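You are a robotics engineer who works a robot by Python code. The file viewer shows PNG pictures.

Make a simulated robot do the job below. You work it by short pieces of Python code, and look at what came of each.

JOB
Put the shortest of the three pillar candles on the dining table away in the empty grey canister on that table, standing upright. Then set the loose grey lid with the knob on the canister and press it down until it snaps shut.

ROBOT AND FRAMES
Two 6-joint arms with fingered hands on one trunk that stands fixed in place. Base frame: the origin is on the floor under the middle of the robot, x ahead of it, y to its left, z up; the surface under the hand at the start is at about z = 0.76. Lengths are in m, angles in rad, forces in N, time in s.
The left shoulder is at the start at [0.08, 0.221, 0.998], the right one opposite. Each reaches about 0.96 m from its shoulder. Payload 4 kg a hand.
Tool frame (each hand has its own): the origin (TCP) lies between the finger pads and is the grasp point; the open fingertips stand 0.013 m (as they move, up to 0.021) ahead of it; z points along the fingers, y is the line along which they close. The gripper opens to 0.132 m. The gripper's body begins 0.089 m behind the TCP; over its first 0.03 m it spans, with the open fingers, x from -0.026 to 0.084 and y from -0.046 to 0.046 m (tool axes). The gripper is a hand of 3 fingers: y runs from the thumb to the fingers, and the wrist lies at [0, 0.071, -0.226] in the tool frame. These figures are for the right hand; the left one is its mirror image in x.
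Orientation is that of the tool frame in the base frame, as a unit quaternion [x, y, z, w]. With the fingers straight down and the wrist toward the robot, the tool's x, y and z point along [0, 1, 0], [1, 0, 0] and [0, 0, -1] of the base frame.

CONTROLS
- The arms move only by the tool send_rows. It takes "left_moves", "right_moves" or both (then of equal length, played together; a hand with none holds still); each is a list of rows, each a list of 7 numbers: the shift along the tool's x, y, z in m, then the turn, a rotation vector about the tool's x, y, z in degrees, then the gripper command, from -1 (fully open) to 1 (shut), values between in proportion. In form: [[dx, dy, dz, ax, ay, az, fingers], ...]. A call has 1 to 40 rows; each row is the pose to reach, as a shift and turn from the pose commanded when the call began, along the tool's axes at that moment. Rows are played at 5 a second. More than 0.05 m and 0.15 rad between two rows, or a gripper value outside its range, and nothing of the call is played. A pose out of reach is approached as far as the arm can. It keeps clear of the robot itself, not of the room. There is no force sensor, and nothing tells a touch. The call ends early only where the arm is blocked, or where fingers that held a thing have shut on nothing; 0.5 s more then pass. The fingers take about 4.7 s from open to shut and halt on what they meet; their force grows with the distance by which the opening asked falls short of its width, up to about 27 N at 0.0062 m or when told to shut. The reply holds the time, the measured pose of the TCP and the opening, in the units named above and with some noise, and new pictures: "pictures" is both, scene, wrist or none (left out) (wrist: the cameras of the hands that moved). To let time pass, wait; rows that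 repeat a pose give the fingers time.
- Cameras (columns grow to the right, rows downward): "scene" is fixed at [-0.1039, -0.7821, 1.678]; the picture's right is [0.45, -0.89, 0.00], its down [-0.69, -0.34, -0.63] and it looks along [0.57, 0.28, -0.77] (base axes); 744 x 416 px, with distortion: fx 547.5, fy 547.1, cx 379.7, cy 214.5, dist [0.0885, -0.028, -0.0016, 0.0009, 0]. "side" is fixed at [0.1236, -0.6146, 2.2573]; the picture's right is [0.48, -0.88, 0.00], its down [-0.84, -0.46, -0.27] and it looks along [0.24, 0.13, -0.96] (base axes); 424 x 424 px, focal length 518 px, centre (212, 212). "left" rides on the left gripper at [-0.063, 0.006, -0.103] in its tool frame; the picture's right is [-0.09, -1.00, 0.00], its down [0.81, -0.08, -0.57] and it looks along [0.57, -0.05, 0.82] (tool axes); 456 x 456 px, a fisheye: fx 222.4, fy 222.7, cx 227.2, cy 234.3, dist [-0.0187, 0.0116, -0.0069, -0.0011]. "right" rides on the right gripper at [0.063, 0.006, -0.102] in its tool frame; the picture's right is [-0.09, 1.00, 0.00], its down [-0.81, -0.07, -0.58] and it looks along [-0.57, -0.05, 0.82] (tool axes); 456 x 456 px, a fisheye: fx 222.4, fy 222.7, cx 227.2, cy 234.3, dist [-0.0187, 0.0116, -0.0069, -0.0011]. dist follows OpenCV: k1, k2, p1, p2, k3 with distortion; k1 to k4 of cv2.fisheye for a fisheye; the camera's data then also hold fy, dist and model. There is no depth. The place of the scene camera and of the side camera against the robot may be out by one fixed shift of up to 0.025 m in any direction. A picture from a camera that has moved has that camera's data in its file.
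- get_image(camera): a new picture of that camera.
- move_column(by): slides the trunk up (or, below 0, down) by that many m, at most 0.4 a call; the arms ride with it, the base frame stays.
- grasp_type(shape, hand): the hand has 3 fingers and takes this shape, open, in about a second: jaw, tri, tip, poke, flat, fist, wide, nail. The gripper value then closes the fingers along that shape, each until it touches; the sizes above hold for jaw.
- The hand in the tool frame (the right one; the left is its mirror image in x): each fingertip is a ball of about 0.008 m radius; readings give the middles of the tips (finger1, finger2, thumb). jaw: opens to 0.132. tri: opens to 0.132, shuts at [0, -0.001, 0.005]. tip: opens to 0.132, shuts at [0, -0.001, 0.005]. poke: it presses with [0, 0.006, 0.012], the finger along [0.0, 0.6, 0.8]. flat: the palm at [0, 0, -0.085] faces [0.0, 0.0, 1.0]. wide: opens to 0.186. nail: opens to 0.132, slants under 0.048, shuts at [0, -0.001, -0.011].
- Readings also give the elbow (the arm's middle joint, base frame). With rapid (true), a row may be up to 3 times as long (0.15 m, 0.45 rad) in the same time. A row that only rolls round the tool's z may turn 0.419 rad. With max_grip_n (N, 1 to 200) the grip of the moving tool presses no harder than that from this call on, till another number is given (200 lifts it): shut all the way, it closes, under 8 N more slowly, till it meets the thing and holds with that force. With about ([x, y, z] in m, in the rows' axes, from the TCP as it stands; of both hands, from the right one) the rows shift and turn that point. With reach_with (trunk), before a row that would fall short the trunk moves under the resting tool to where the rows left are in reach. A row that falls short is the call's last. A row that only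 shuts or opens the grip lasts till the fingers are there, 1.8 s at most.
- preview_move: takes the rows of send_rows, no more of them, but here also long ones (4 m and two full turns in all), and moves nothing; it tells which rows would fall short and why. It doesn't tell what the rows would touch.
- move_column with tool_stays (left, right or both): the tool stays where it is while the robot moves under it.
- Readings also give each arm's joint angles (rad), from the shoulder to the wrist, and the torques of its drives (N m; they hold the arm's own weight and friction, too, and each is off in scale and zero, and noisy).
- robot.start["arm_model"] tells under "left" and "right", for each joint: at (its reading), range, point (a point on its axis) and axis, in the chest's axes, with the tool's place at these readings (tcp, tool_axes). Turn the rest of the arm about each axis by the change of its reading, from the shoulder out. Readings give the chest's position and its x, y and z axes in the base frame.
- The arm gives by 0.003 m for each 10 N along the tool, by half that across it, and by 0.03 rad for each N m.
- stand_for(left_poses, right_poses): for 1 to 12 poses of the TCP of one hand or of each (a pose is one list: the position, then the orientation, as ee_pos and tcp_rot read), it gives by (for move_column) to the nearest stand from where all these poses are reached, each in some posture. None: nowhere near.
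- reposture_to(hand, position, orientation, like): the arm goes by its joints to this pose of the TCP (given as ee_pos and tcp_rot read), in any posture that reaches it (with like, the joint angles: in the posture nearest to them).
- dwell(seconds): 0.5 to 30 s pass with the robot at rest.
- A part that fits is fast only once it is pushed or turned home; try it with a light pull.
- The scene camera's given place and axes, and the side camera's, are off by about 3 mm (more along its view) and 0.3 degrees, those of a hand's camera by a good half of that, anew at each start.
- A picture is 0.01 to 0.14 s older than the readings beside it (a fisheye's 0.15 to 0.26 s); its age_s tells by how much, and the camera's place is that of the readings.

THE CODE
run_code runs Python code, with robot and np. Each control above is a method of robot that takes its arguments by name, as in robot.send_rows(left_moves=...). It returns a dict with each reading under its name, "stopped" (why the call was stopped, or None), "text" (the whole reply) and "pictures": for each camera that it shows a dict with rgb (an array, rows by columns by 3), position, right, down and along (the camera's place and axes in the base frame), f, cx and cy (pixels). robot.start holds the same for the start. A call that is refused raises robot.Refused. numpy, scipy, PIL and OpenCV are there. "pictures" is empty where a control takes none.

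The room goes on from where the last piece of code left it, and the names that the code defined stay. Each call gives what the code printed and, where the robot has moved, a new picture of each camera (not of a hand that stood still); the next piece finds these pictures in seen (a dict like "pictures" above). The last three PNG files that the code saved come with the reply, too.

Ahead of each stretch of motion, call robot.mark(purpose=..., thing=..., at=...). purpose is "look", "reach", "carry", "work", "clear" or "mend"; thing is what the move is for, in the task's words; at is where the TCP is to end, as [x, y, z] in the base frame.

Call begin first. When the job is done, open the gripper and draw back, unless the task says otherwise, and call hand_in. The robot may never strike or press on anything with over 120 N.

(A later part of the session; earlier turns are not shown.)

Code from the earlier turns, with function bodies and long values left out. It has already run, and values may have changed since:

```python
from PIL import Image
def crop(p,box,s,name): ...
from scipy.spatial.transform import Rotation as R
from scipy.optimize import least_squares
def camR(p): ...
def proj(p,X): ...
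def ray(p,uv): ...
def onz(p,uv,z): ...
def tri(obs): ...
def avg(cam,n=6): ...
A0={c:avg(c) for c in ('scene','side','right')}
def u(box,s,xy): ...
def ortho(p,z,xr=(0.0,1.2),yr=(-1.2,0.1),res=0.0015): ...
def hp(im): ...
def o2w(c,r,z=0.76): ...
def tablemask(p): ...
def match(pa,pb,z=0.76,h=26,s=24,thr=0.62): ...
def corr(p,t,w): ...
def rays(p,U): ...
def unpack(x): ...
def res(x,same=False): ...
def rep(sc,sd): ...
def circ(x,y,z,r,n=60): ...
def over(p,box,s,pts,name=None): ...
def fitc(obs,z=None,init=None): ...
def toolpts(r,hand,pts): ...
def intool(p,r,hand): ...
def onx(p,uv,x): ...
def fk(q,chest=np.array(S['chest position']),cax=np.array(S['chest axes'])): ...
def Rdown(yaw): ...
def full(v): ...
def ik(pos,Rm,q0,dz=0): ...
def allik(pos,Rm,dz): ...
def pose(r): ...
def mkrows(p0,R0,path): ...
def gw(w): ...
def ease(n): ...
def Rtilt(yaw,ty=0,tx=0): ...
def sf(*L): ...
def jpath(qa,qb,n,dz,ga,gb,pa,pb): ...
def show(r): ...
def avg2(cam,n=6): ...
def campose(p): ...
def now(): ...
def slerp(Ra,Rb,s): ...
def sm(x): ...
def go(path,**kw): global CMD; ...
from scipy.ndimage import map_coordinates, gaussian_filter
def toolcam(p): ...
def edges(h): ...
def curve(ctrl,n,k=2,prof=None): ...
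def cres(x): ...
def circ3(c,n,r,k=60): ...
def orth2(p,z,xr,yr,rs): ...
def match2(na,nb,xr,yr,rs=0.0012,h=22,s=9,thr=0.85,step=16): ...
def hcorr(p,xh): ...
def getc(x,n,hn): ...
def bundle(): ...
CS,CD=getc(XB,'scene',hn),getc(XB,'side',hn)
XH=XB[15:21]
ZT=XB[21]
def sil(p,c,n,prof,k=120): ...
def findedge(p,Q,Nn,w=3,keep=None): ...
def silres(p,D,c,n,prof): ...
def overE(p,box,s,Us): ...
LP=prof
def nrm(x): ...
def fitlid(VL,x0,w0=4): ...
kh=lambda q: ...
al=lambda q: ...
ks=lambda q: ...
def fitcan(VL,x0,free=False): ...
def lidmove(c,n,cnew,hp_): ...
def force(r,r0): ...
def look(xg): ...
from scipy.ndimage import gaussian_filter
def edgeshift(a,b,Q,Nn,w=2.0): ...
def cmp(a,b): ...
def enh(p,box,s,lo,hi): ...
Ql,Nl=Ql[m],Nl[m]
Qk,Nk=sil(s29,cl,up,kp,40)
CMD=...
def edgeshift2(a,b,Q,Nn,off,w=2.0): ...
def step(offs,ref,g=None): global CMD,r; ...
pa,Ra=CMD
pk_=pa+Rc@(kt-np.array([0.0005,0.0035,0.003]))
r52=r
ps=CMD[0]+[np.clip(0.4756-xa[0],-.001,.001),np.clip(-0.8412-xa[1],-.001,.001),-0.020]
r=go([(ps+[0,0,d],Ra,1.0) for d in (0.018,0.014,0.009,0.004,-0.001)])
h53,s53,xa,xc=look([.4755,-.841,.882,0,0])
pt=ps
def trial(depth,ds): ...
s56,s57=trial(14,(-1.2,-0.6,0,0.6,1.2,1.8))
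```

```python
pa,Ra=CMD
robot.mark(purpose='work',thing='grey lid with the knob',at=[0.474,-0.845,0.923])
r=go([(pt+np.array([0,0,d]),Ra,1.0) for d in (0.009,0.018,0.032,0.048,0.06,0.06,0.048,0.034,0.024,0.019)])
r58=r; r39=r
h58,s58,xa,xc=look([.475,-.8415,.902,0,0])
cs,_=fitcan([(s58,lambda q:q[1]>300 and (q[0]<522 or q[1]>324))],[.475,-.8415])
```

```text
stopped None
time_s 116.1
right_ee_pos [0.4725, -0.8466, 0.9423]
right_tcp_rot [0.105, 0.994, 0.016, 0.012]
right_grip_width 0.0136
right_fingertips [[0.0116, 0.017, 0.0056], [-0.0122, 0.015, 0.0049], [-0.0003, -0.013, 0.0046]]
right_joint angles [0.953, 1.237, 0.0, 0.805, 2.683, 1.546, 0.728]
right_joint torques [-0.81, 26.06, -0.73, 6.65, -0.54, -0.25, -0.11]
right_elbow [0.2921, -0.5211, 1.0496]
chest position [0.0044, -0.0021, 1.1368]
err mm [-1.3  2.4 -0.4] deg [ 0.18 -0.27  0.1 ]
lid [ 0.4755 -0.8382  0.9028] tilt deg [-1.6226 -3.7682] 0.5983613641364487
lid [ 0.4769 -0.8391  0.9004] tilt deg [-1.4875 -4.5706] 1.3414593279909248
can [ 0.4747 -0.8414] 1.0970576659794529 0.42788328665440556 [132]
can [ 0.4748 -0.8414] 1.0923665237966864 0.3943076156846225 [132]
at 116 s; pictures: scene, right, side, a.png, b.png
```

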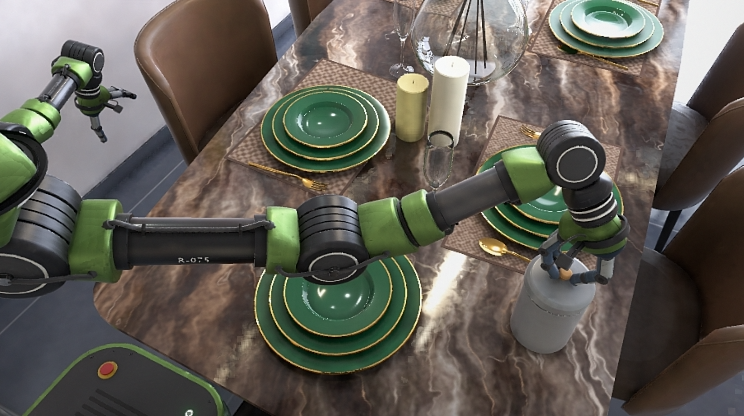

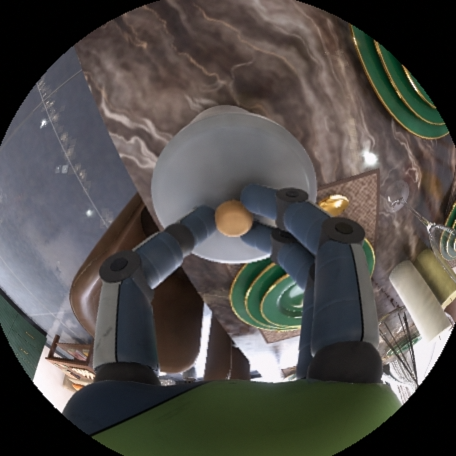

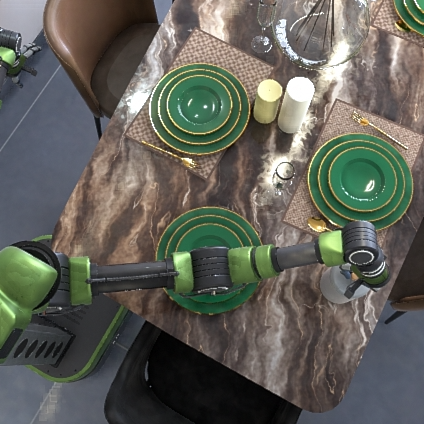

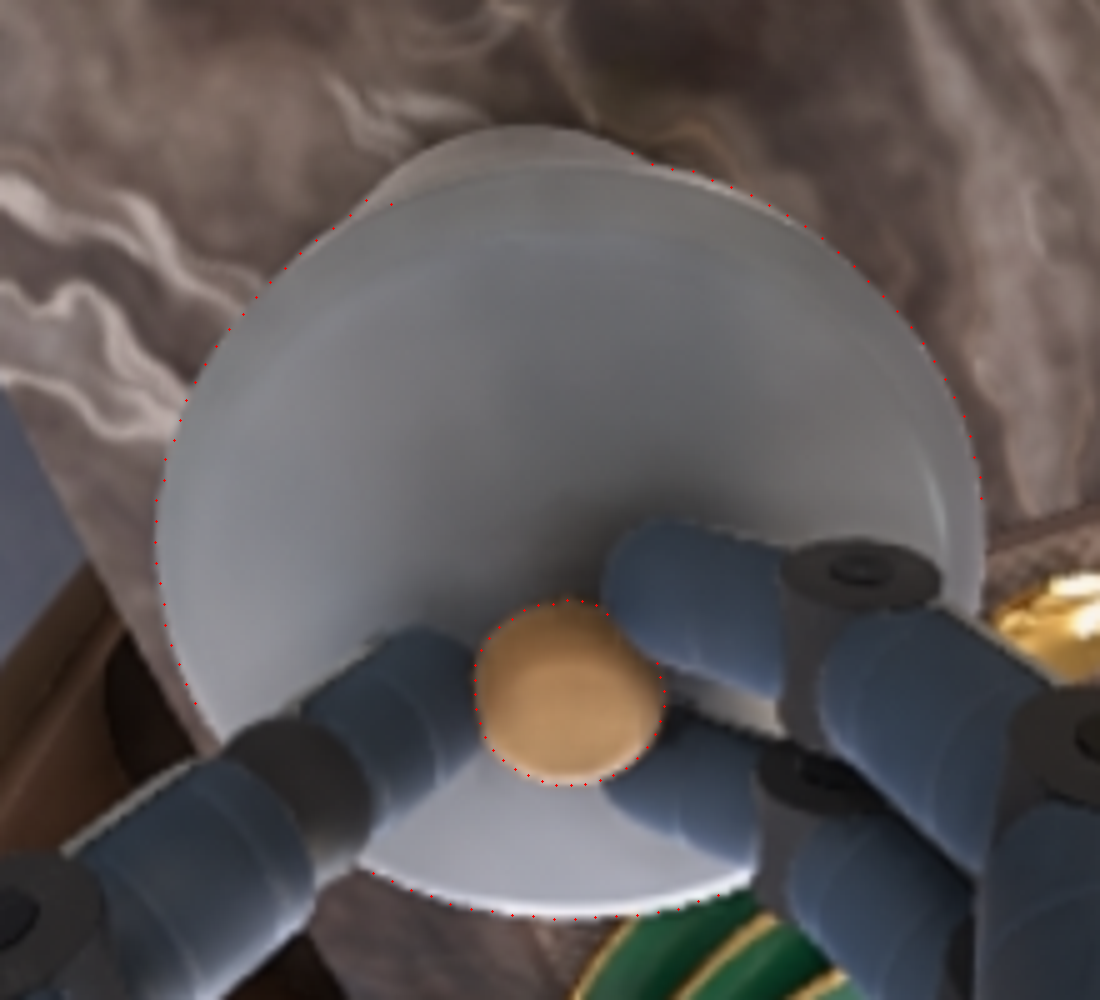

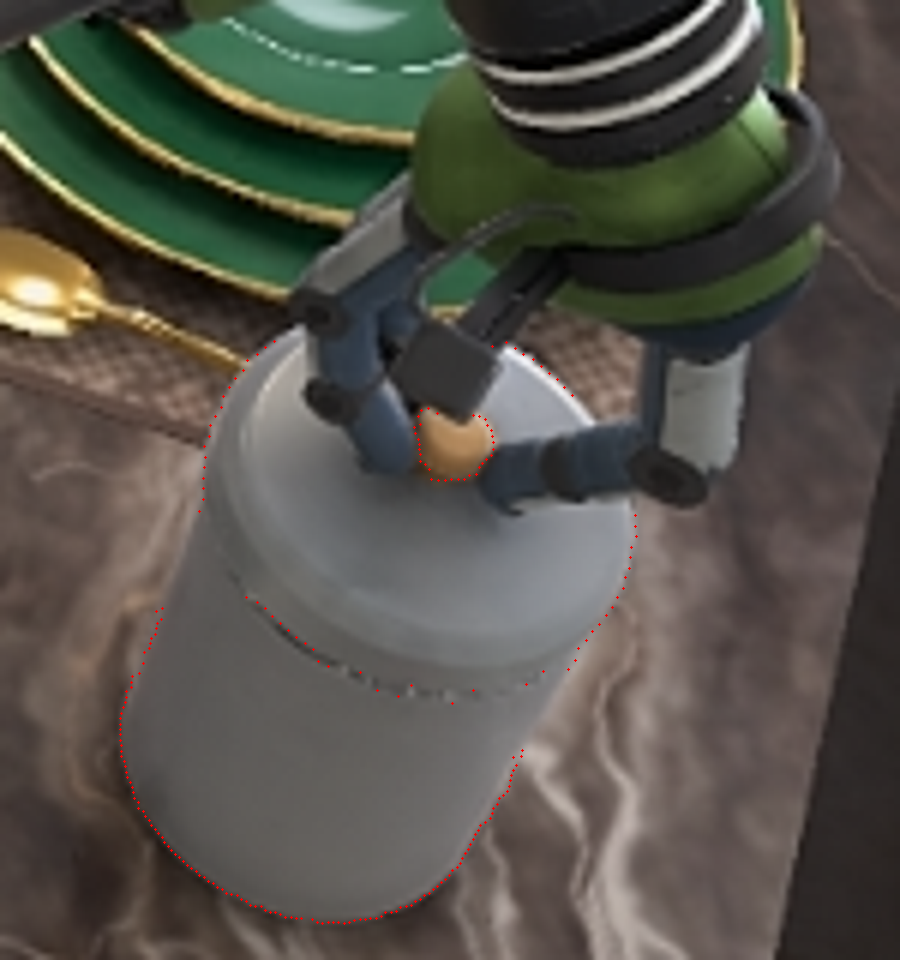

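```python
pa,Ra=CMD
pe,Re=lidmove(xa[:3],nrm([0,0,0,*np.radians([-1.3,-4.0])]),xa[:3]+[-0.0005,-0.0028,-0.003],h58)
robot.mark(purpose='carry',thing='grey lid with the knob',at=[0.475,-0.844,0.923])
r=go([(pa+(pe-pa)*s,slerp(Ra,Re,s),1.0) for s in (0.35,0.75,1)])
r59=r; r39=r
h59,s59,xa,xc=look([.475,-.8415,.90,0,0])
d_=(xc[:3]-s59['position']); xs2=s59['position']+d_*(xa[2]-0.0005-s59['position'][2])/d_[2]
off=np.array([0.475,-0.8413])-(xa[:2]+xs2[:2])/2; print('off',off)
assert np.abs(off).max()<0.0025 and np.abs(np.degrees(xa[3:])).max()<1.8
pt=CMD[0]+[*off,-(xa[2]-0.8825)]
r=go([(pt+[0,0,d],Re,1.0) for d in (0.016,0.013,0.009,0.004,-0.001)])
h60,s60,xa,xc=look([.475,-.8413,.882,0,0]); print(force(r,r59))
assert xa[2]<0.885
robot.mark(purpose='work',thing='grey lid with the knob',at=[0.475,-0.844,0.92])
s61=step([(0,0,-d) for d in (7,13,19,25)],s60,1.0)
s62=step([(0,0,-d) for d in (18,11,6,4.5)],s61,1.0); print(r['right_joint torques'],r['right_fingertips'])
```

```text
stopped None
time_s 117.1
right_ee_pos [0.474, -0.8475, 0.94]
right_tcp_rot [0.104, 0.994, -0.018, 0.003]
right_grip_width 0.014
right_fingertips [[0.0116, 0.017, 0.0056], [-0.0122, 0.015, 0.0049], [-0.0003, -0.013, 0.0046]]
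right_joint angles [0.934, 1.192, 0.0, 0.885, 2.623, 1.536, 0.723]
right_joint torques [-1.02, 26.07, -0.64, 6.44, -0.69, -0.34, -0.12]
right_elbow [0.2971, -0.5103, 1.0338]
chest position [0.0044, -0.002, 1.1368]
err mm [-1.2  1.4  1.1] deg [ 0.02 -0.2   0.09]
lid [ 0.4752 -0.8422  0.9015] tilt deg [-0.5462  0.7915] 0.5708079498262588
lid [ 0.4761 -0.8422  0.8994] tilt deg [0.1113 0.7508] 1.2819098938181286
can [ 0.4747 -0.8415] 1.1576908068269947 0.44006061434847166 [132]
off [-0.0001  0.0009]
stopped None
time_s 118.7
right_ee_pos [0.4737, -0.8459, 0.9213]
right_tcp_rot [0.104, 0.994, -0.019, 0.003]
right_grip_width 0.0142
right_fingertips [[0.0115, 0.0155, 0.0043], [-0.0122, 0.015, 0.0049], [-0.0003, -0.013, 0.0046]]
right_joint angles [0.932, 1.162, 0.0, 0.888, 2.621, 1.513, 0.737]
right_joint torques [0.07, 22.87, -0.67, 5.3, -0.43, 0.04, -0.21]
right_elbow [0.2936, -0.5096, 1.0224]
chest position [0.0036, -0.0011, 1.1367]
err mm [-0.7  1.5  2. ] deg [ 0.21 -0.12  0.02]
lid [ 0.4755 -0.8412  0.8824] tilt deg [-0.3491  0.3721] 0.6157645722293945
lid [ 0.4768 -0.8417  0.8807] tilt deg [-0.1947  0.398 ] 1.0881411873401357
can [ 0.4747 -0.8414] 1.1255688554348902 0.6974608665385209 [132]
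[-1.4 -0.2 -3.9]
(0, 0, -25) None 120.0 F [  1.1  -3.1 -33.7] [-0.5  3.  -1.5] ('lid', (array([-0.24,  0.28]), 49), 'knob', (array([-0.48,  0.29]), 29), 'can', (array([0.01, 0.01]), 52))
(0, 0, -4.5) None 121.2 F [-0.2 -1.4 -6.6] [-1.4  2.  -1.3] ('lid', (array([-0.01, -0.01]), 53), 'knob', (array([ 0.06, -0.01]), 36), 'can', (array([ 0.01, -0.  ]), 51))
[-0.32, 21.41, -0.77, 4.18, -0.51, -0.16, -0.02] [[0.0123, 0.0162, 0.0042], [-0.0121, 0.0141, 0.0041], [0.0002, -0.0131, 0.0034]]
at 121 s; pictures: scene, right, side, a.png, b.png
```

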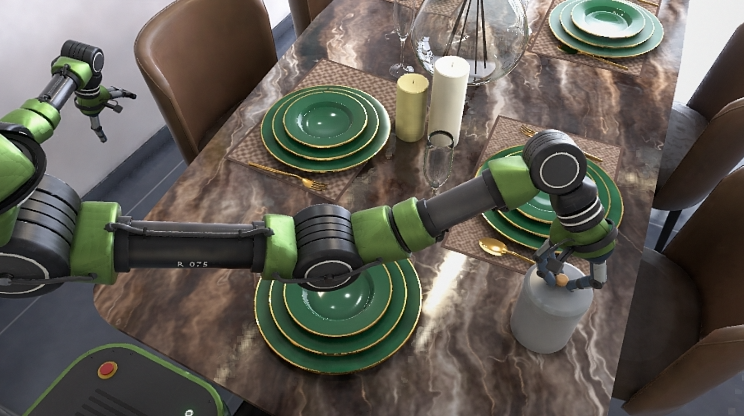

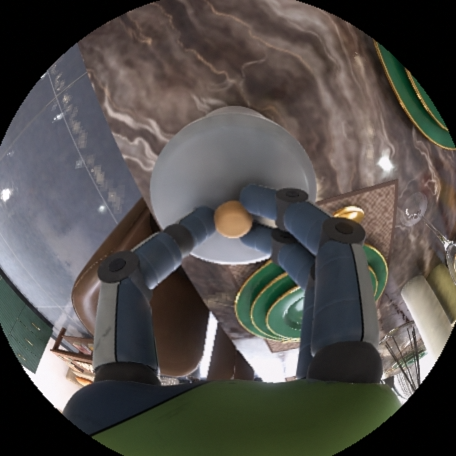

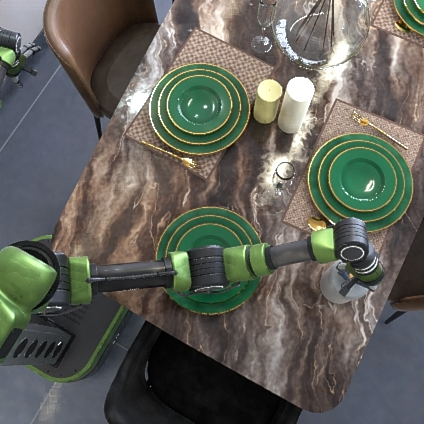

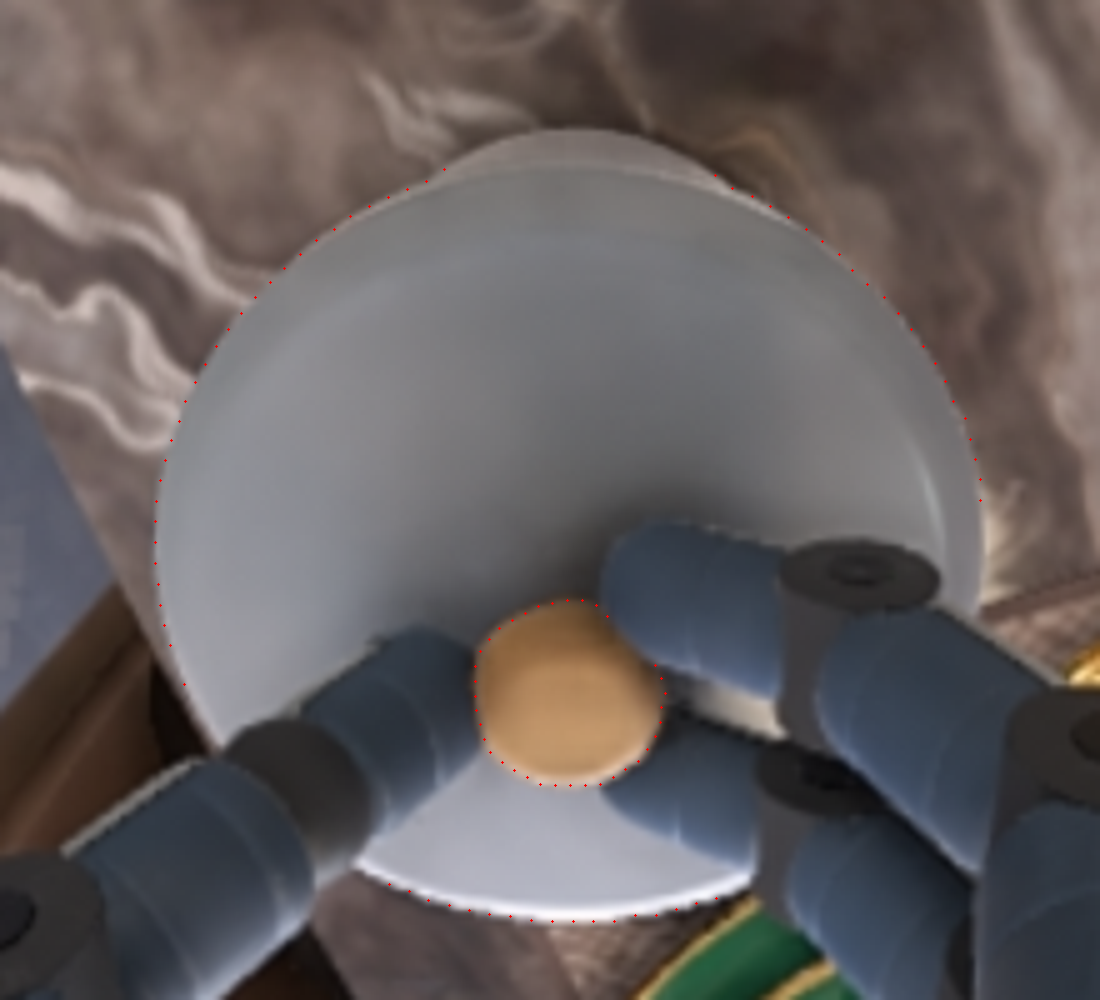

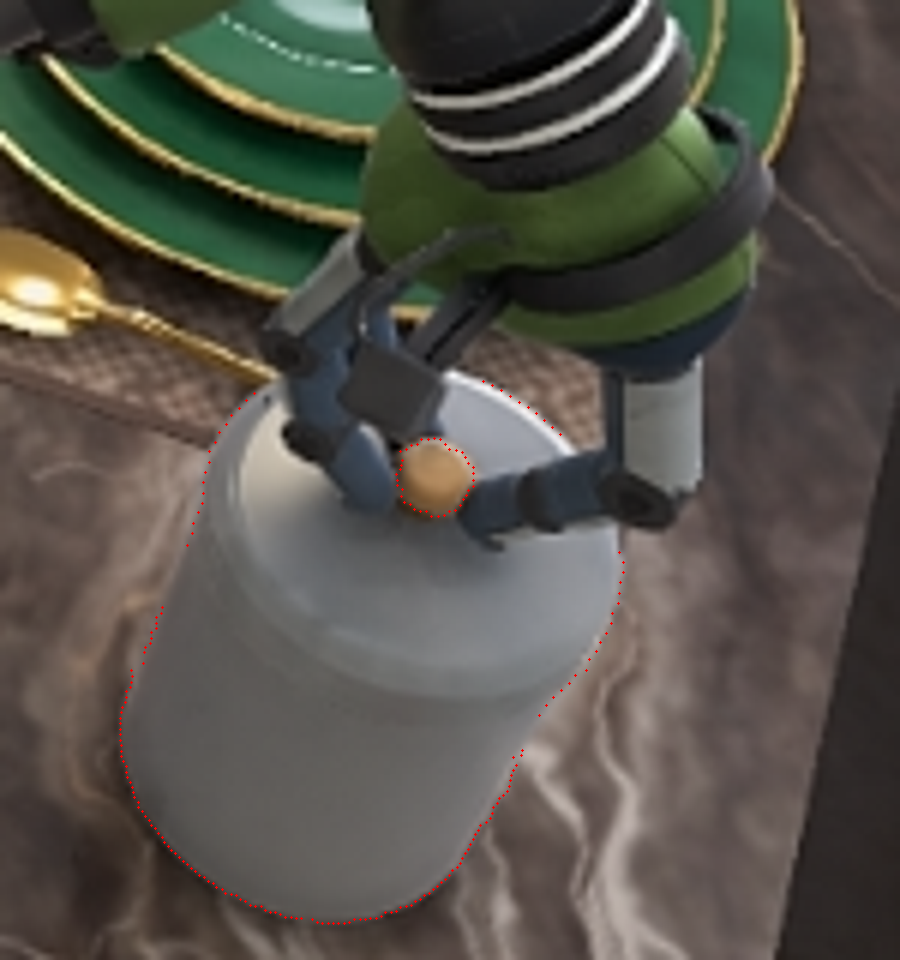

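```python
hR,_=avg2('right',8); hRc=hcorr(hR,XH); xR,_=fitlid([(hRc,kh,al,.0002)],[.475,-.8413,.882,0,0])
Qh,Nh=sil(hRc,xR[:3],nrm(xR),LP,160); m=np.array([kh(q) for q in Qh]); Qh,Nh=Qh[m],Nh[m]
gx,gy=np.meshgrid(np.arange(0.17,0.55,0.003),np.arange(-0.96,-0.66,0.003)); G=np.stack([gx.ravel(),gy.ravel(),np.full(gx.size,ZT)],1)
U0=proj(hRc,G); m=(np.hypot(U0[:,0]-232,U0[:,1]-188)>95)&(U0[:,1]<170)&(U0[:,1]>6)&(np.hypot(U0[:,0]-227,U0[:,1]-234)<225); G=G[m]; U0=U0[m]
def hpf(h): g=np.log(h['rgb'].mean(2)+10); return gaussian_filter(g,0.8)-gaussian_filter(g,4)
I0=map_coordinates(hpf(hR),U0.T[::-1],order=3); kn=xR[:3]+[0,0,0.038]
def handmove(h):
    I=hpf(h); from scipy.ndimage import spline_filter; I=spline_filter(I)
    def f_(x):
        Rr=R.from_rotvec(x[3:]/1000); p=corr(hRc,Rr.apply(hRc['position']-kn)+kn-hRc['position']+x[:3]/1000,x[3:]/1000)
        return (map_coordinates(I,proj(p,G).T[::-1],order=3,prefilter=False)-I0)/0.01
    return least_squares(f_,np.zeros(6),loss='cauchy',diff_step=None,x_scale=1).x.round(2)
log=[]
robot.mark(purpose='work',thing='grey lid with the knob',at=[0.475,-0.844,0.922])
for d in (-2.5,-1.0,-0.2,0.5,1.0,1.5):
    su=step([(0,0,d)],s62,1.0); h,_=avg2('right',8); log.append((d,r,su,h))
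    print('    tau',r['right_joint torques'],'hand moved',handmove(h))
    if edgeshift(s62,su,Ql,Nl)[0][1]<-0.15 or r['right_joint torques'][1]>26.45: break
```

```text
lid [ 0.4748 -0.841   0.8809] tilt deg [-0.4385  0.4076] 0.6768543430567958
(0, 0, -2.5) None 121.5 F [-0.8 -0.9 -4.3] [-1.5  1.9 -1.2] ('lid', (array([ 0.  , -0.01]), 52), 'knob', (array([ 0.02, -0.  ]), 40), 'can', (array([ 0., -0.]), 51))
    tau [-0.07, 22.88, -0.68, 5.0, -0.51, -0.13, -0.13] hand moved [ 0.03  0.    0.07  0.18  0.01 -0.42]
(0, 0, -1.0) None 121.9 F [-0.7 -1.1 -3. ] [-1.5  1.7 -1. ] ('lid', (array([0.02, 0.  ]), 53), 'knob', (array([ 0.03, -0.01]), 40), 'can', (array([0., 0.]), 51))
    tau [-0.11, 24.07, -0.75, 5.17, -0.62, -0.23, -0.08] hand moved [-0.03 -0.21  0.27  1.17  0.68 -0.56]
(0, 0, -0.2) None 122.4 F [-1.7 -0.1 -2. ] [-1.5  1.7 -0.9] ('lid', (array([-0.01,  0.02]), 53), 'knob', (array([ 0.03, -0.03]), 39), 'can', (array([0.01, 0.  ]), 51))
    tau [0.12, 24.25, -0.76, 5.88, -0.89, -0.04, -0.23] hand moved [-0.04 -0.36  0.41  1.37  1.16 -0.48]
(0, 0, 0.5) None 122.9 F [-1.8 -1.2 -1.3] [-1.5  1.2  0.3] ('lid', (array([-0.02,  0.02]), 52), 'knob', (array([0.03, 0.  ]), 40), 'can', (array([ 0., -0.]), 51))
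    tau [0.59, 25.2, -0.89, 5.83, -0.98, -0.25, -0.16] hand moved [-0.28 -0.1   0.54  0.95  0.98 -1.13]
(0, 0, 1.0) None 123.3 F [-2.  -1.2 -0.5] [-1.6  1.1  0.5] ('lid', (array([0.01, 0.03]), 49), 'knob', (array([0.  , 0.03]), 40), 'can', (array([0.  , 0.01]), 51))
    tau [0.76, 25.8, -0.62, 6.09, -1.02, -0.29, -0.21] hand moved [-0.15 -0.36  0.57  1.56  1.5  -1.08]
(0, 0, 1.5) None 123.6 F [-1.4 -1.4 -0.3] [-1.7  0.7  0.7] ('lid', (array([0.05, 0.09]), 50), 'knob', (array([0.21, 0.1 ]), 39), 'can', (array([0.02, 0.02]), 50))
    tau [0.42, 25.77, -0.62, 6.61, -1.07, -0.41, -0.12] hand moved [-0.21 -0.65  0.71  2.21  2.1  -1.14]
at 124 s; pictures: scene, side
```

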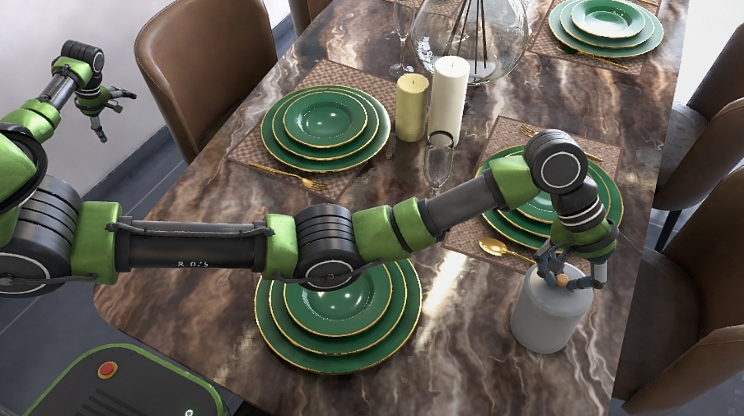

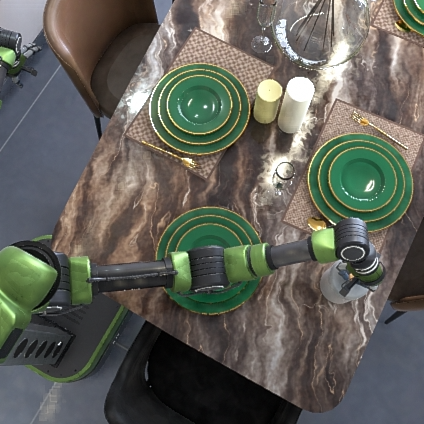

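```python
for d in (2.1,2.7,3.2):
    su=step([(0.2,0.4,d)],s62,1.0); h,_=avg2('right',8); log.append((d,r,su,h))
    print('    tau',r['right_joint torques'],'hand moved',handmove(h))
    if edgeshift(s62,su,Ql,Nl)[0][1]<-0.15 or r['right_joint torques'][1]>26.8: break
```

```text
(0.2, 0.4, 2.1) None 124.1 F [-1.2  0.3  0.6] [-1.6  1.   0.6] ('lid', (array([-0.  ,  0.02]), 50), 'knob', (array([ 0.08, -0.03]), 39), 'can', (array([0.02, 0.02]), 51))
    tau [-0.45, 26.25, -0.57, 6.69, -1.08, -0.19, -0.17] hand moved [-0.37 -0.86  0.85  1.36  1.89 -1.15]
(0.2, 0.4, 2.7) None 124.7 F [-0.9 -0.8 -0.9] [-0.2  1.6  2.8] ('lid', (array([ 0.34, -0.39]), 49), 'knob', (array([ 0.35, -0.34]), 30), 'can', (array([0.02, 0.01]), 51))
    tau [-0.11, 25.52, -0.71, 5.92, -0.7, -0.3, -0.14] hand moved [-0.61 -0.25  2.72 -0.24  1.16 -1.03]
at 125 s; pictures: scene, side
```

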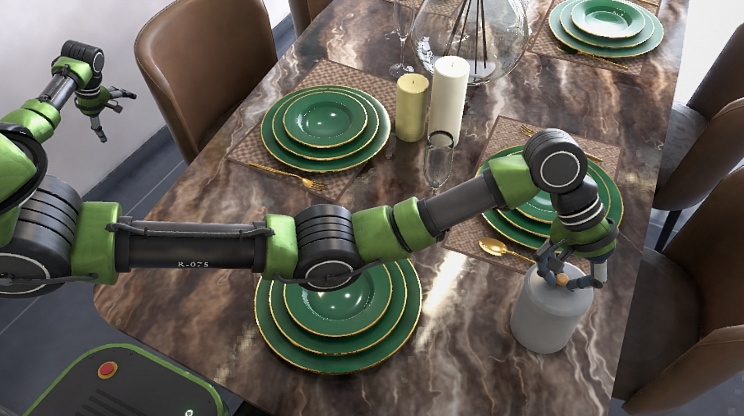

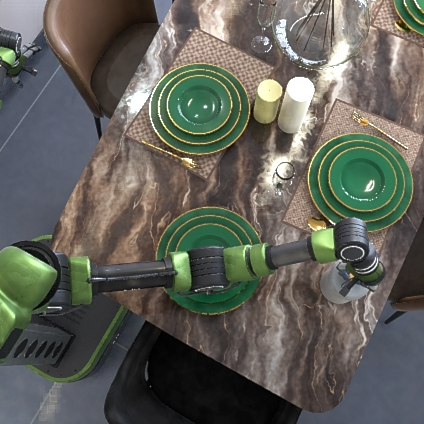

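```python
robot.mark(purpose='work',thing='grey lid with the knob',at=[0.475,-0.844,0.922])
r=go([(pt+np.array([0,0,d]),Re,1.0) for d in (0.008,0.018,0.032,0.048,0.06,0.06,0.048,0.034,0.025,0.021)])
h63,s63,xa,xc=look([.475,-.8415,.902,0,0])
pa,Ra=CMD
tl=np.degrees(xa[3:])-[-0.35,0.3]
pe,Re=lidmove(xa[:3],nrm([0,0,0,*np.radians(tl)]),np.array([0.475,-0.8413,0.9]),h63)
if np.abs(tl).max()>0.8 or np.abs(xa[:2]-[0.475,-0.8413]).max()>0.0012:
    r=go([(pa+(pe-pa)*s,slerp(Ra,Re,s),1.0) for s in (0.5,1)])
    h63,s63,xa,xc=look([.475,-.8415,.90,0,0])
Re=CMD[1]; r39=r
d_=(xc[:3]-s63['position']); xs2=s63['position']+d_*(xa[2]-0.0005-s63['position'][2])/d_[2]
off=np.array([0.4752,-0.8412])-(xa[:2]+xs2[:2])/2; print('off',off)
assert np.abs(off).max()<0.0025 and np.abs(np.degrees(xa[3:])).max()<1.8
pt=CMD[0]+[*off,-(xa[2]-0.8825)]
robot.mark(purpose='carry',thing='grey lid with the knob',at=[0.475,-0.844,0.922])
r=go([(pt+[0,0,d],Re,1.0) for d in (0.016,0.013,0.009,0.004,-0.001)])
h64,s64,xa,xc=look([.475,-.8413,.882,0,0]); print(force(r,r39))
assert xa[2]<0.885
robot.mark(purpose='work',thing='grey lid with the knob',at=[0.475,-0.844,0.92])
s65=step([(0,0,-d) for d in (7,13,19,25,29)],s64,1.0)
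s66=step([(0,0,-d) for d in (21,13,7,4)],s65,1.0); print(r['right_joint torques'],r['right_fingertips']); print(cmp(s62,s66))
```

```text
stopped None
time_s 127.2
right_ee_pos [0.4745, -0.8462, 0.9393]
right_tcp_rot [0.104, 0.994, -0.018, 0.003]
right_grip_width 0.0136
right_fingertips [[0.0123, 0.0162, 0.0042], [-0.0119, 0.0143, 0.0056], [0.0, -0.0128, 0.0039]]
right_joint angles [0.934, 1.189, 0.0, 0.894, 2.621, 1.539, 0.721]
right_joint torques [-0.72, 25.61, -0.84, 6.47, -0.6, -0.25, -0.07]
right_elbow [0.2954, -0.5106, 1.0308]
chest position [0.0042, -0.0018, 1.1374]
err mm [-1.1  1.4 -1.5] deg [ 0.14 -0.11  0.05]
lid [ 0.475  -0.8412  0.9011] tilt deg [-0.4682 -0.4475] 0.5729831297518125
lid [ 0.4758 -0.8416  0.8991] tilt deg [-0.0779 -0.1796] 0.8848446304197608
can [ 0.4747 -0.8415] 1.1845689780533066 0.7048732283167215 [133]
off [0.0003 0.0001]
stopped None
time_s 128.8
right_ee_pos [0.4741, -0.8451, 0.9232]
right_tcp_rot [0.104, 0.994, -0.019, 0.002]
right_grip_width 0.0138
right_fingertips [[0.0123, 0.0162, 0.0042], [-0.0117, 0.0138, 0.0036], [0.0, -0.0128, 0.0039]]
right_joint angles [0.932, 1.159, 0.0, 0.897, 2.62, 1.517, 0.735]
right_joint torques [-0.68, 24.61, -0.76, 5.52, -0.49, -0.15, -0.05]
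right_elbow [0.2913, -0.5103, 1.0234]
chest position [0.004, -0.0014, 1.1374]
err mm [-2.6  2.3 -1.2] deg [ 0.12 -0.    0.16]
lid [ 0.4738 -0.8404  0.8818] tilt deg [-0.2864  0.0718] 0.8075457025660467
lid [ 0.476  -0.8411  0.8812] tilt deg [-0.1268 -0.171 ] 1.0291303936447456
can [ 0.4747 -0.8416] 1.084168969373925 0.481435572156815 [131]
[ 0.  -0.1 -1.6]
(0, 0, -29) None 130.1 F [  0.5   0.1 -37. ] [-0.3  1.7 -3.8] ('lid', (array([-0.05,  0.14]), 47), 'knob', (array([-0.11,  0.17]), 31), 'can', (array([-0.02,  0.01]), 53))
(0, 0, -4) None 131.3 F [-1.   0.7 -4.1] [-2.1  1.  -3. ] ('lid', (array([-0.01, -0.03]), 50), 'knob', (array([ 0.01, -0.04]), 37), 'can', (array([-0.  , -0.01]), 52))
[-0.3, 22.19, -0.77, 5.11, -0.23, 0.26, -0.19] [[0.0123, 0.0157, 0.0045], [-0.0117, 0.0133, 0.0037], [0.0002, -0.0139, 0.0028]]
('lid', (array([-0.01, -0.  ]), 53), 'knob', (array([-0.  ,  0.02]), 40), 'can', (array([-0.  ,  0.02]), 51))
at 131 s; pictures: scene, side, a.png, b.png
```

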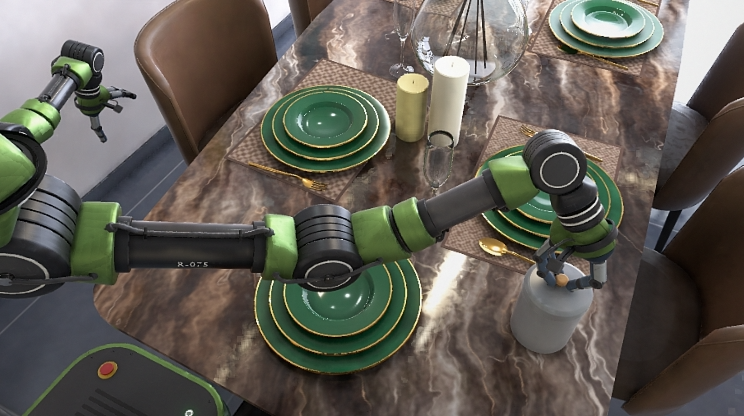

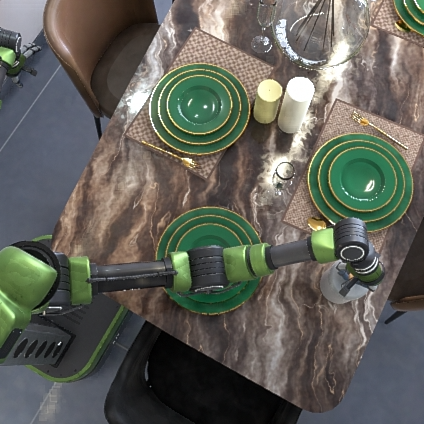

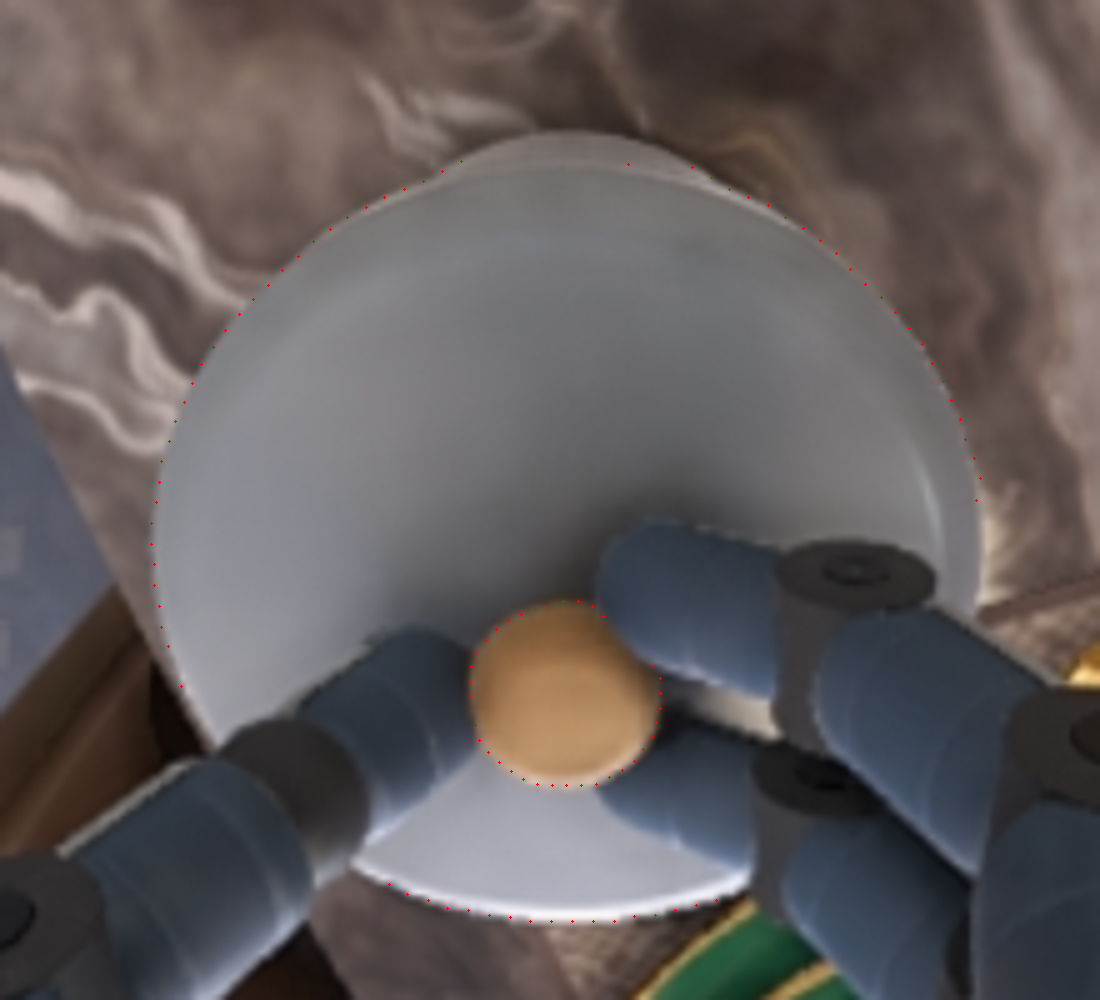

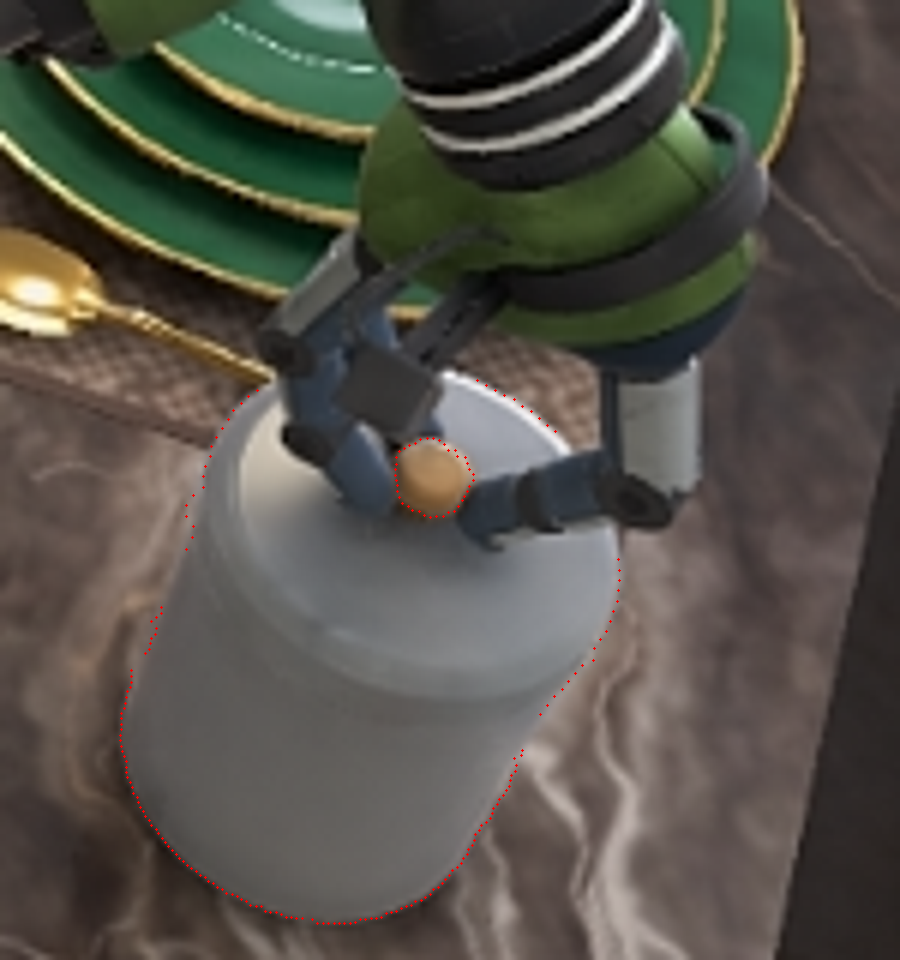

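```python
robot.mark(purpose='clear',thing='grey lid with the knob',at=[0.45,-0.81,1.04])
pr=pt+[0,0,-0.0026]
r=go([(pr,Re,1.0),(pr,Re,gw(0.019)),(pr,Re,gw(0.028))])
s67=corr(avg('scene',8),*CS); print(force(r,r39),cmp(s66,s67))
h67,_=avg2('right',4); over(h67,(120,80,340,280),5,[],'a.png');
```

```text
stopped None
time_s 133.1
right_ee_pos [0.4728, -0.8456, 0.9209]
right_tcp_rot [0.104, 0.994, -0.019, 0.002]
right_grip_width 0.0316
right_fingertips [[0.0124, 0.0265, 0.0043], [-0.0121, 0.0264, 0.0054], [-0.0005, -0.0221, 0.004]]
right_joint angles [0.934, 1.161, 0.0, 0.892, 2.621, 1.515, 0.735]
right_joint torques [-2.19, 22.02, -0.71, 4.29, 0.29, 0.29, -0.05]
right_elbow [0.2927, -0.5099, 1.0231]
chest position [0.0022, -0.0015, 1.1371]
err mm [-3.2  0.4  1. ] deg [ 0.04 -0.11  0.13]
[ 1.3  1.9 -4.9] ('lid', (array([-0.22, -0.09]), 41), 'knob', (array([-0.14,  0.01]), 15), 'can', (array([-0.04, -0.03]), 52))
at 133 s; pictures: scene, right, side, a.png
```

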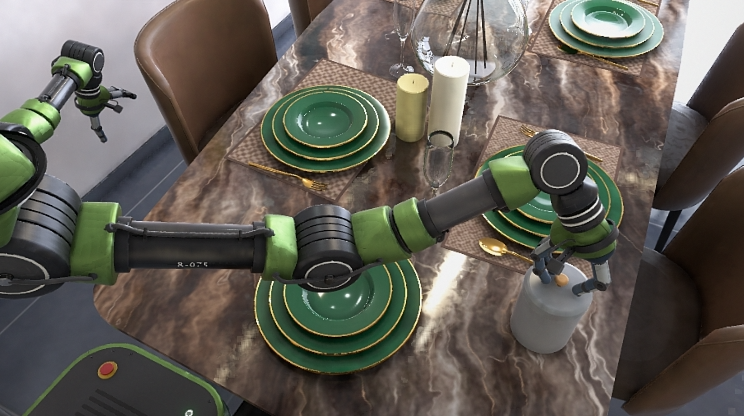

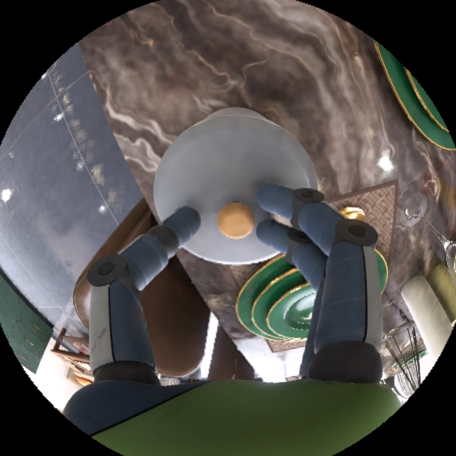

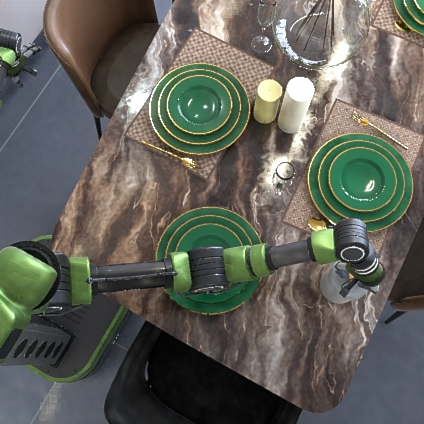

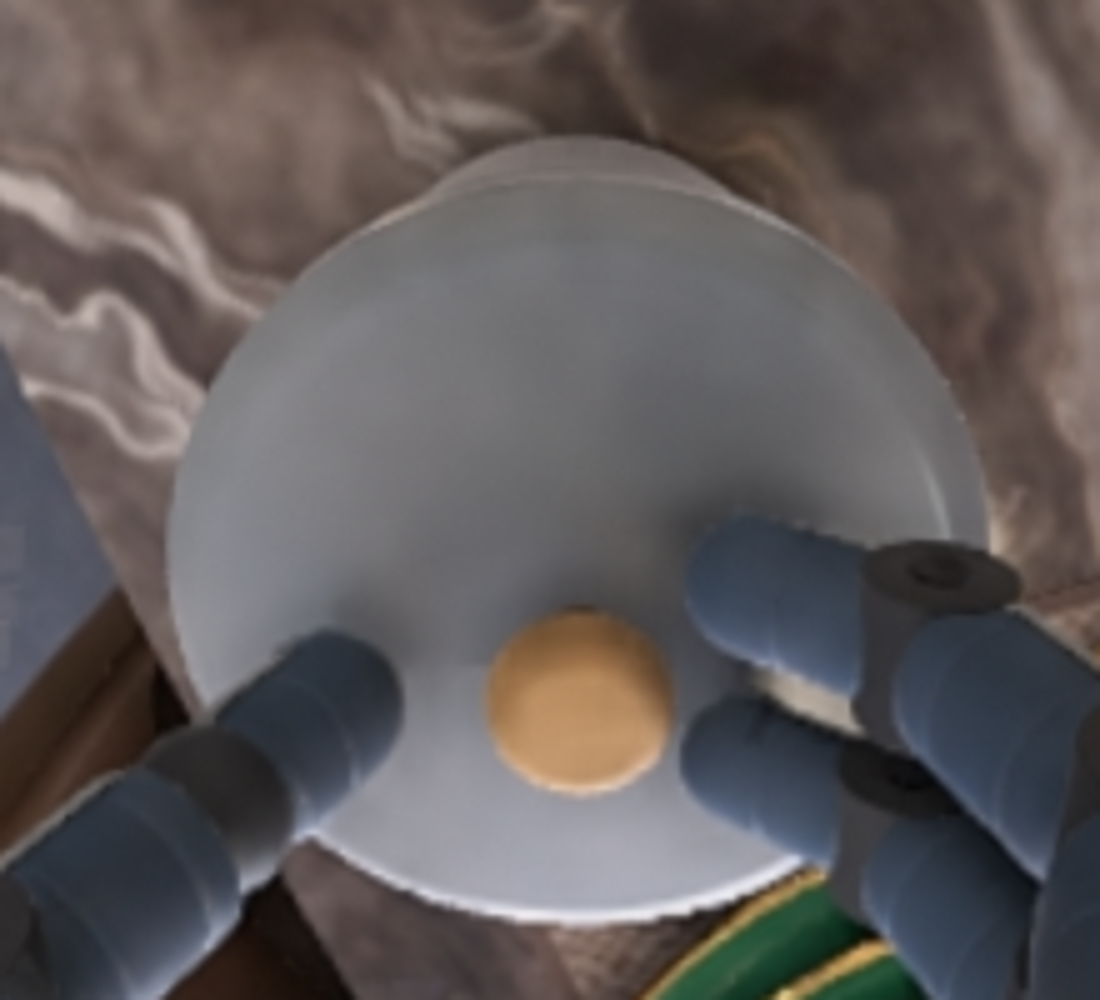

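```python
r=go([(pt+[0,0,0.001],Re,gw(0.028)),(pt+[0,0,0.005],Re,gw(0.028))])
s68=corr(avg('scene',10),*CS); print(force(r,r39),cmp(s66,s68),cmp(s67,s68))
def each(a,b,Q,Nn,w=2.0):
    A=np.asarray(a['rgb'],float); B=np.asarray(b['rgb'],float); ts=np.arange(-w,w+.01,0.25); out=[]
    for q,nn in zip(Q,Nn):
        def pr_(I,d): 
            v=np.stack([map_coordinates(I[...,c],(q+(ts+d)[:,None]*nn).T[::-1],order=1) for c in range(3)],1); return v-v.mean(0)
        va=pr_(A,0); ds=np.arange(-1.5,1.51,0.05)
        cc=[(va*vb).sum()/np.sqrt((va*va).sum()*(vb*vb).sum()+1e-9) for vb in (pr_(B,d) for d in ds)]; i=int(np.argmax(cc))
        if cc[i]>0.98: out.append((int(np.degrees(np.arctan2(nn[1],nn[0]))),round(float(ds[i]),2)))
    return out
print(each(s66,s68,Ql,Nl)); print(each(s66,s68,Qk,Nk))
```

```text
stopped None
time_s 134.2
right_ee_pos [0.4743, -0.8462, 0.9272]
right_tcp_rot [0.104, 0.994, -0.019, 0.002]
right_grip_width 0.028
right_fingertips [[0.0116, 0.0241, 0.006], [-0.012, 0.0233, 0.0048], [-0.0005, -0.0221, 0.004]]
right_joint angles [0.934, 1.169, 0.0, 0.892, 2.621, 1.524, 0.73]
right_joint torques [-0.59, 26.07, -0.68, 6.07, -0.66, -0.27, -0.05]
right_elbow [0.2962, -0.5107, 1.0259]
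chest position [0.0027, -0.0018, 1.137]
err mm [-1.7  0.3 -0.8] deg [ 0.13 -0.06  0.04]
[-0.1 -0.2  0.2] ('lid', (array([-0.01,  0.06]), 47), 'knob', (array([-0.23, -0.32]), 15), 'can', (array([-0.03, -0.01]), 53)) ('lid', (array([0.2 , 0.13]), 48), 'knob', (array([0.21, 0.2 ]), 28), 'can', (array([0.01, 0.02]), 54))
[(-160, 0.05), (-159, 0.05), (-158, 0.0), (-155, 0.1), (-152, 0.25), (-148, 0.0), (-144, -0.05), (-139, 0.1), (-134, 0.05), (-70, 0.0), (-68, 0.0), (-64, -0.25), (-62, 0.0), (-59, -0.1), (-57, -0.05), (-55, -0.05), (-53, -0.2), (-51, 0.0), (-49, 0.0), (-46, 0.0), (-44, -0.05), (-42, 0.0), (-11, 0.15), (-7, 0.05), (-2, -0.05), (1, -0.2), (6, -0.05), (10, 0.1), (15, 0.05), (20, -0.15), (23, 0.05), (27, 0.05), (30, 0.1), (31, 0.05), (34, 0.15), (43, 0.55), (52, 0.25), (56, 0.25), (60, 0.1), (64, 0.05), (68, 0.0), (71, -0.1), (74, -0.5), (77, -0.7), (80, -0.75), (83, -0.5), (152, -0.1), (162, 0.0), (169, 0.0), (173, 0.25), (177, 0.0), (-177, 0.05), (-173, 0.0), (-168, 0.0), (-164, 0.05)]
[(-100, 1.25), (-61, -0.15), (-54, -0.05), (-46, -0.05), (-38, -0.05), (-29, 0.0), (-18, -0.05), (-5, -0.2), (96, -0.85), (111, -0.3), (125, -0.6)]
at 134 s; pictures: scene, right, side
```

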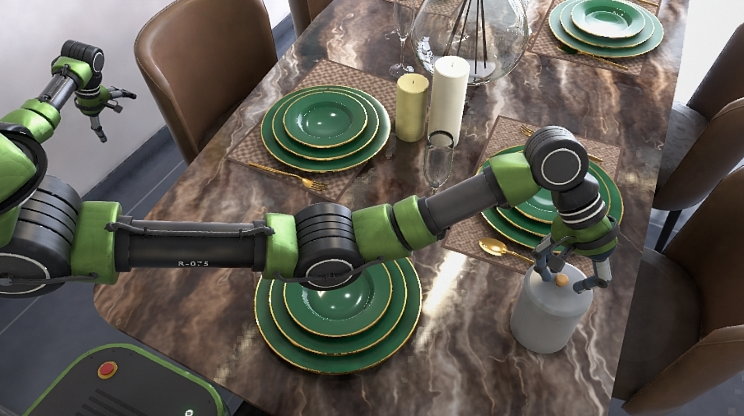

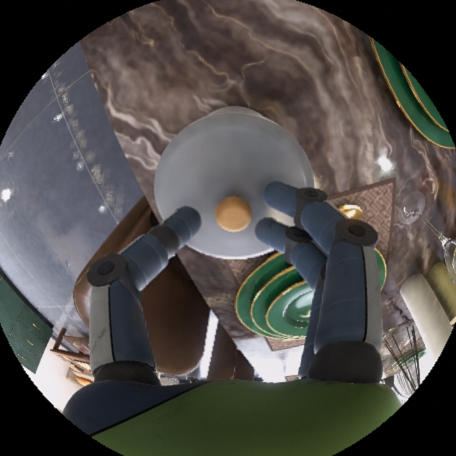

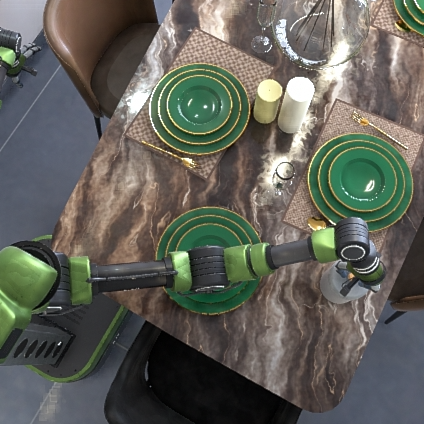

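```python
pa,Ra=CMD
pe=np.array([0.40,-0.78,1.06])
robot.mark(purpose='clear',thing='grey lid with the knob',at=list(map(float,pe)))
X,ss=curve([pa,pa+[0,0,0.06],pa+[-0.01,0.01,0.11],pe],12)
path=[(x,Ra,gw(0.028+(0.132-0.028)*min(1,(i+1)/12))) for i,x in enumerate(X)]
pv=robot.preview_move(right_moves=mkrows(*CMD,path))['text']; print(pv)
if pv.startswith('every'):
    r=go(path)
    sE=corr(avg('scene',8),*CS); dE=corr(avg('side',8),*CD); print(cmp(s68,sE))
    Image.fromarray(np.hstack([over(A0['side'],(130,0,424,424),2,[]),over(dE,(130,0,424,424),2,[])])).save('a.png')
    over(sE,(490,230,640,370),6,[],'b.png');
```

```text
every row is in reach
right fingertips at the last pose, as now bent (base frame): [[0.391, -0.752, 1.051], [0.414, -0.758, 1.052], [0.393, -0.8, 1.055]]
stopped None
time_s 137.1
right_ee_pos [0.3975, -0.7781, 1.0572]
right_tcp_rot [0.105, 0.994, -0.02, 0.003]
right_grip_width 0.1318
right_fingertips [[0.0118, 0.074, 0.0046], [-0.0117, 0.0743, 0.0046], [-0.0002, -0.0745, 0.0038]]
right_joint angles [0.969, 1.152, 0.0, 1.398, 2.602, 1.932, 0.459]
right_joint torques [-0.29, 24.03, -0.66, 4.64, -0.45, -0.23, -0.14]
right_elbow [0.281, -0.5147, 1.0186]
chest position [0.0026, -0.0017, 1.1371]
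err mm [-0.6  1.  -3.3] deg [ 0.13 -0.14  0.07]
('lid', (array([-0.02,  0.01]), 40), 'knob', (array([ 0.35, -0.04]), 18), 'can', (array([ 0., -0.]), 50))
at 137 s; pictures: scene, right, side, a.png, b.png
```

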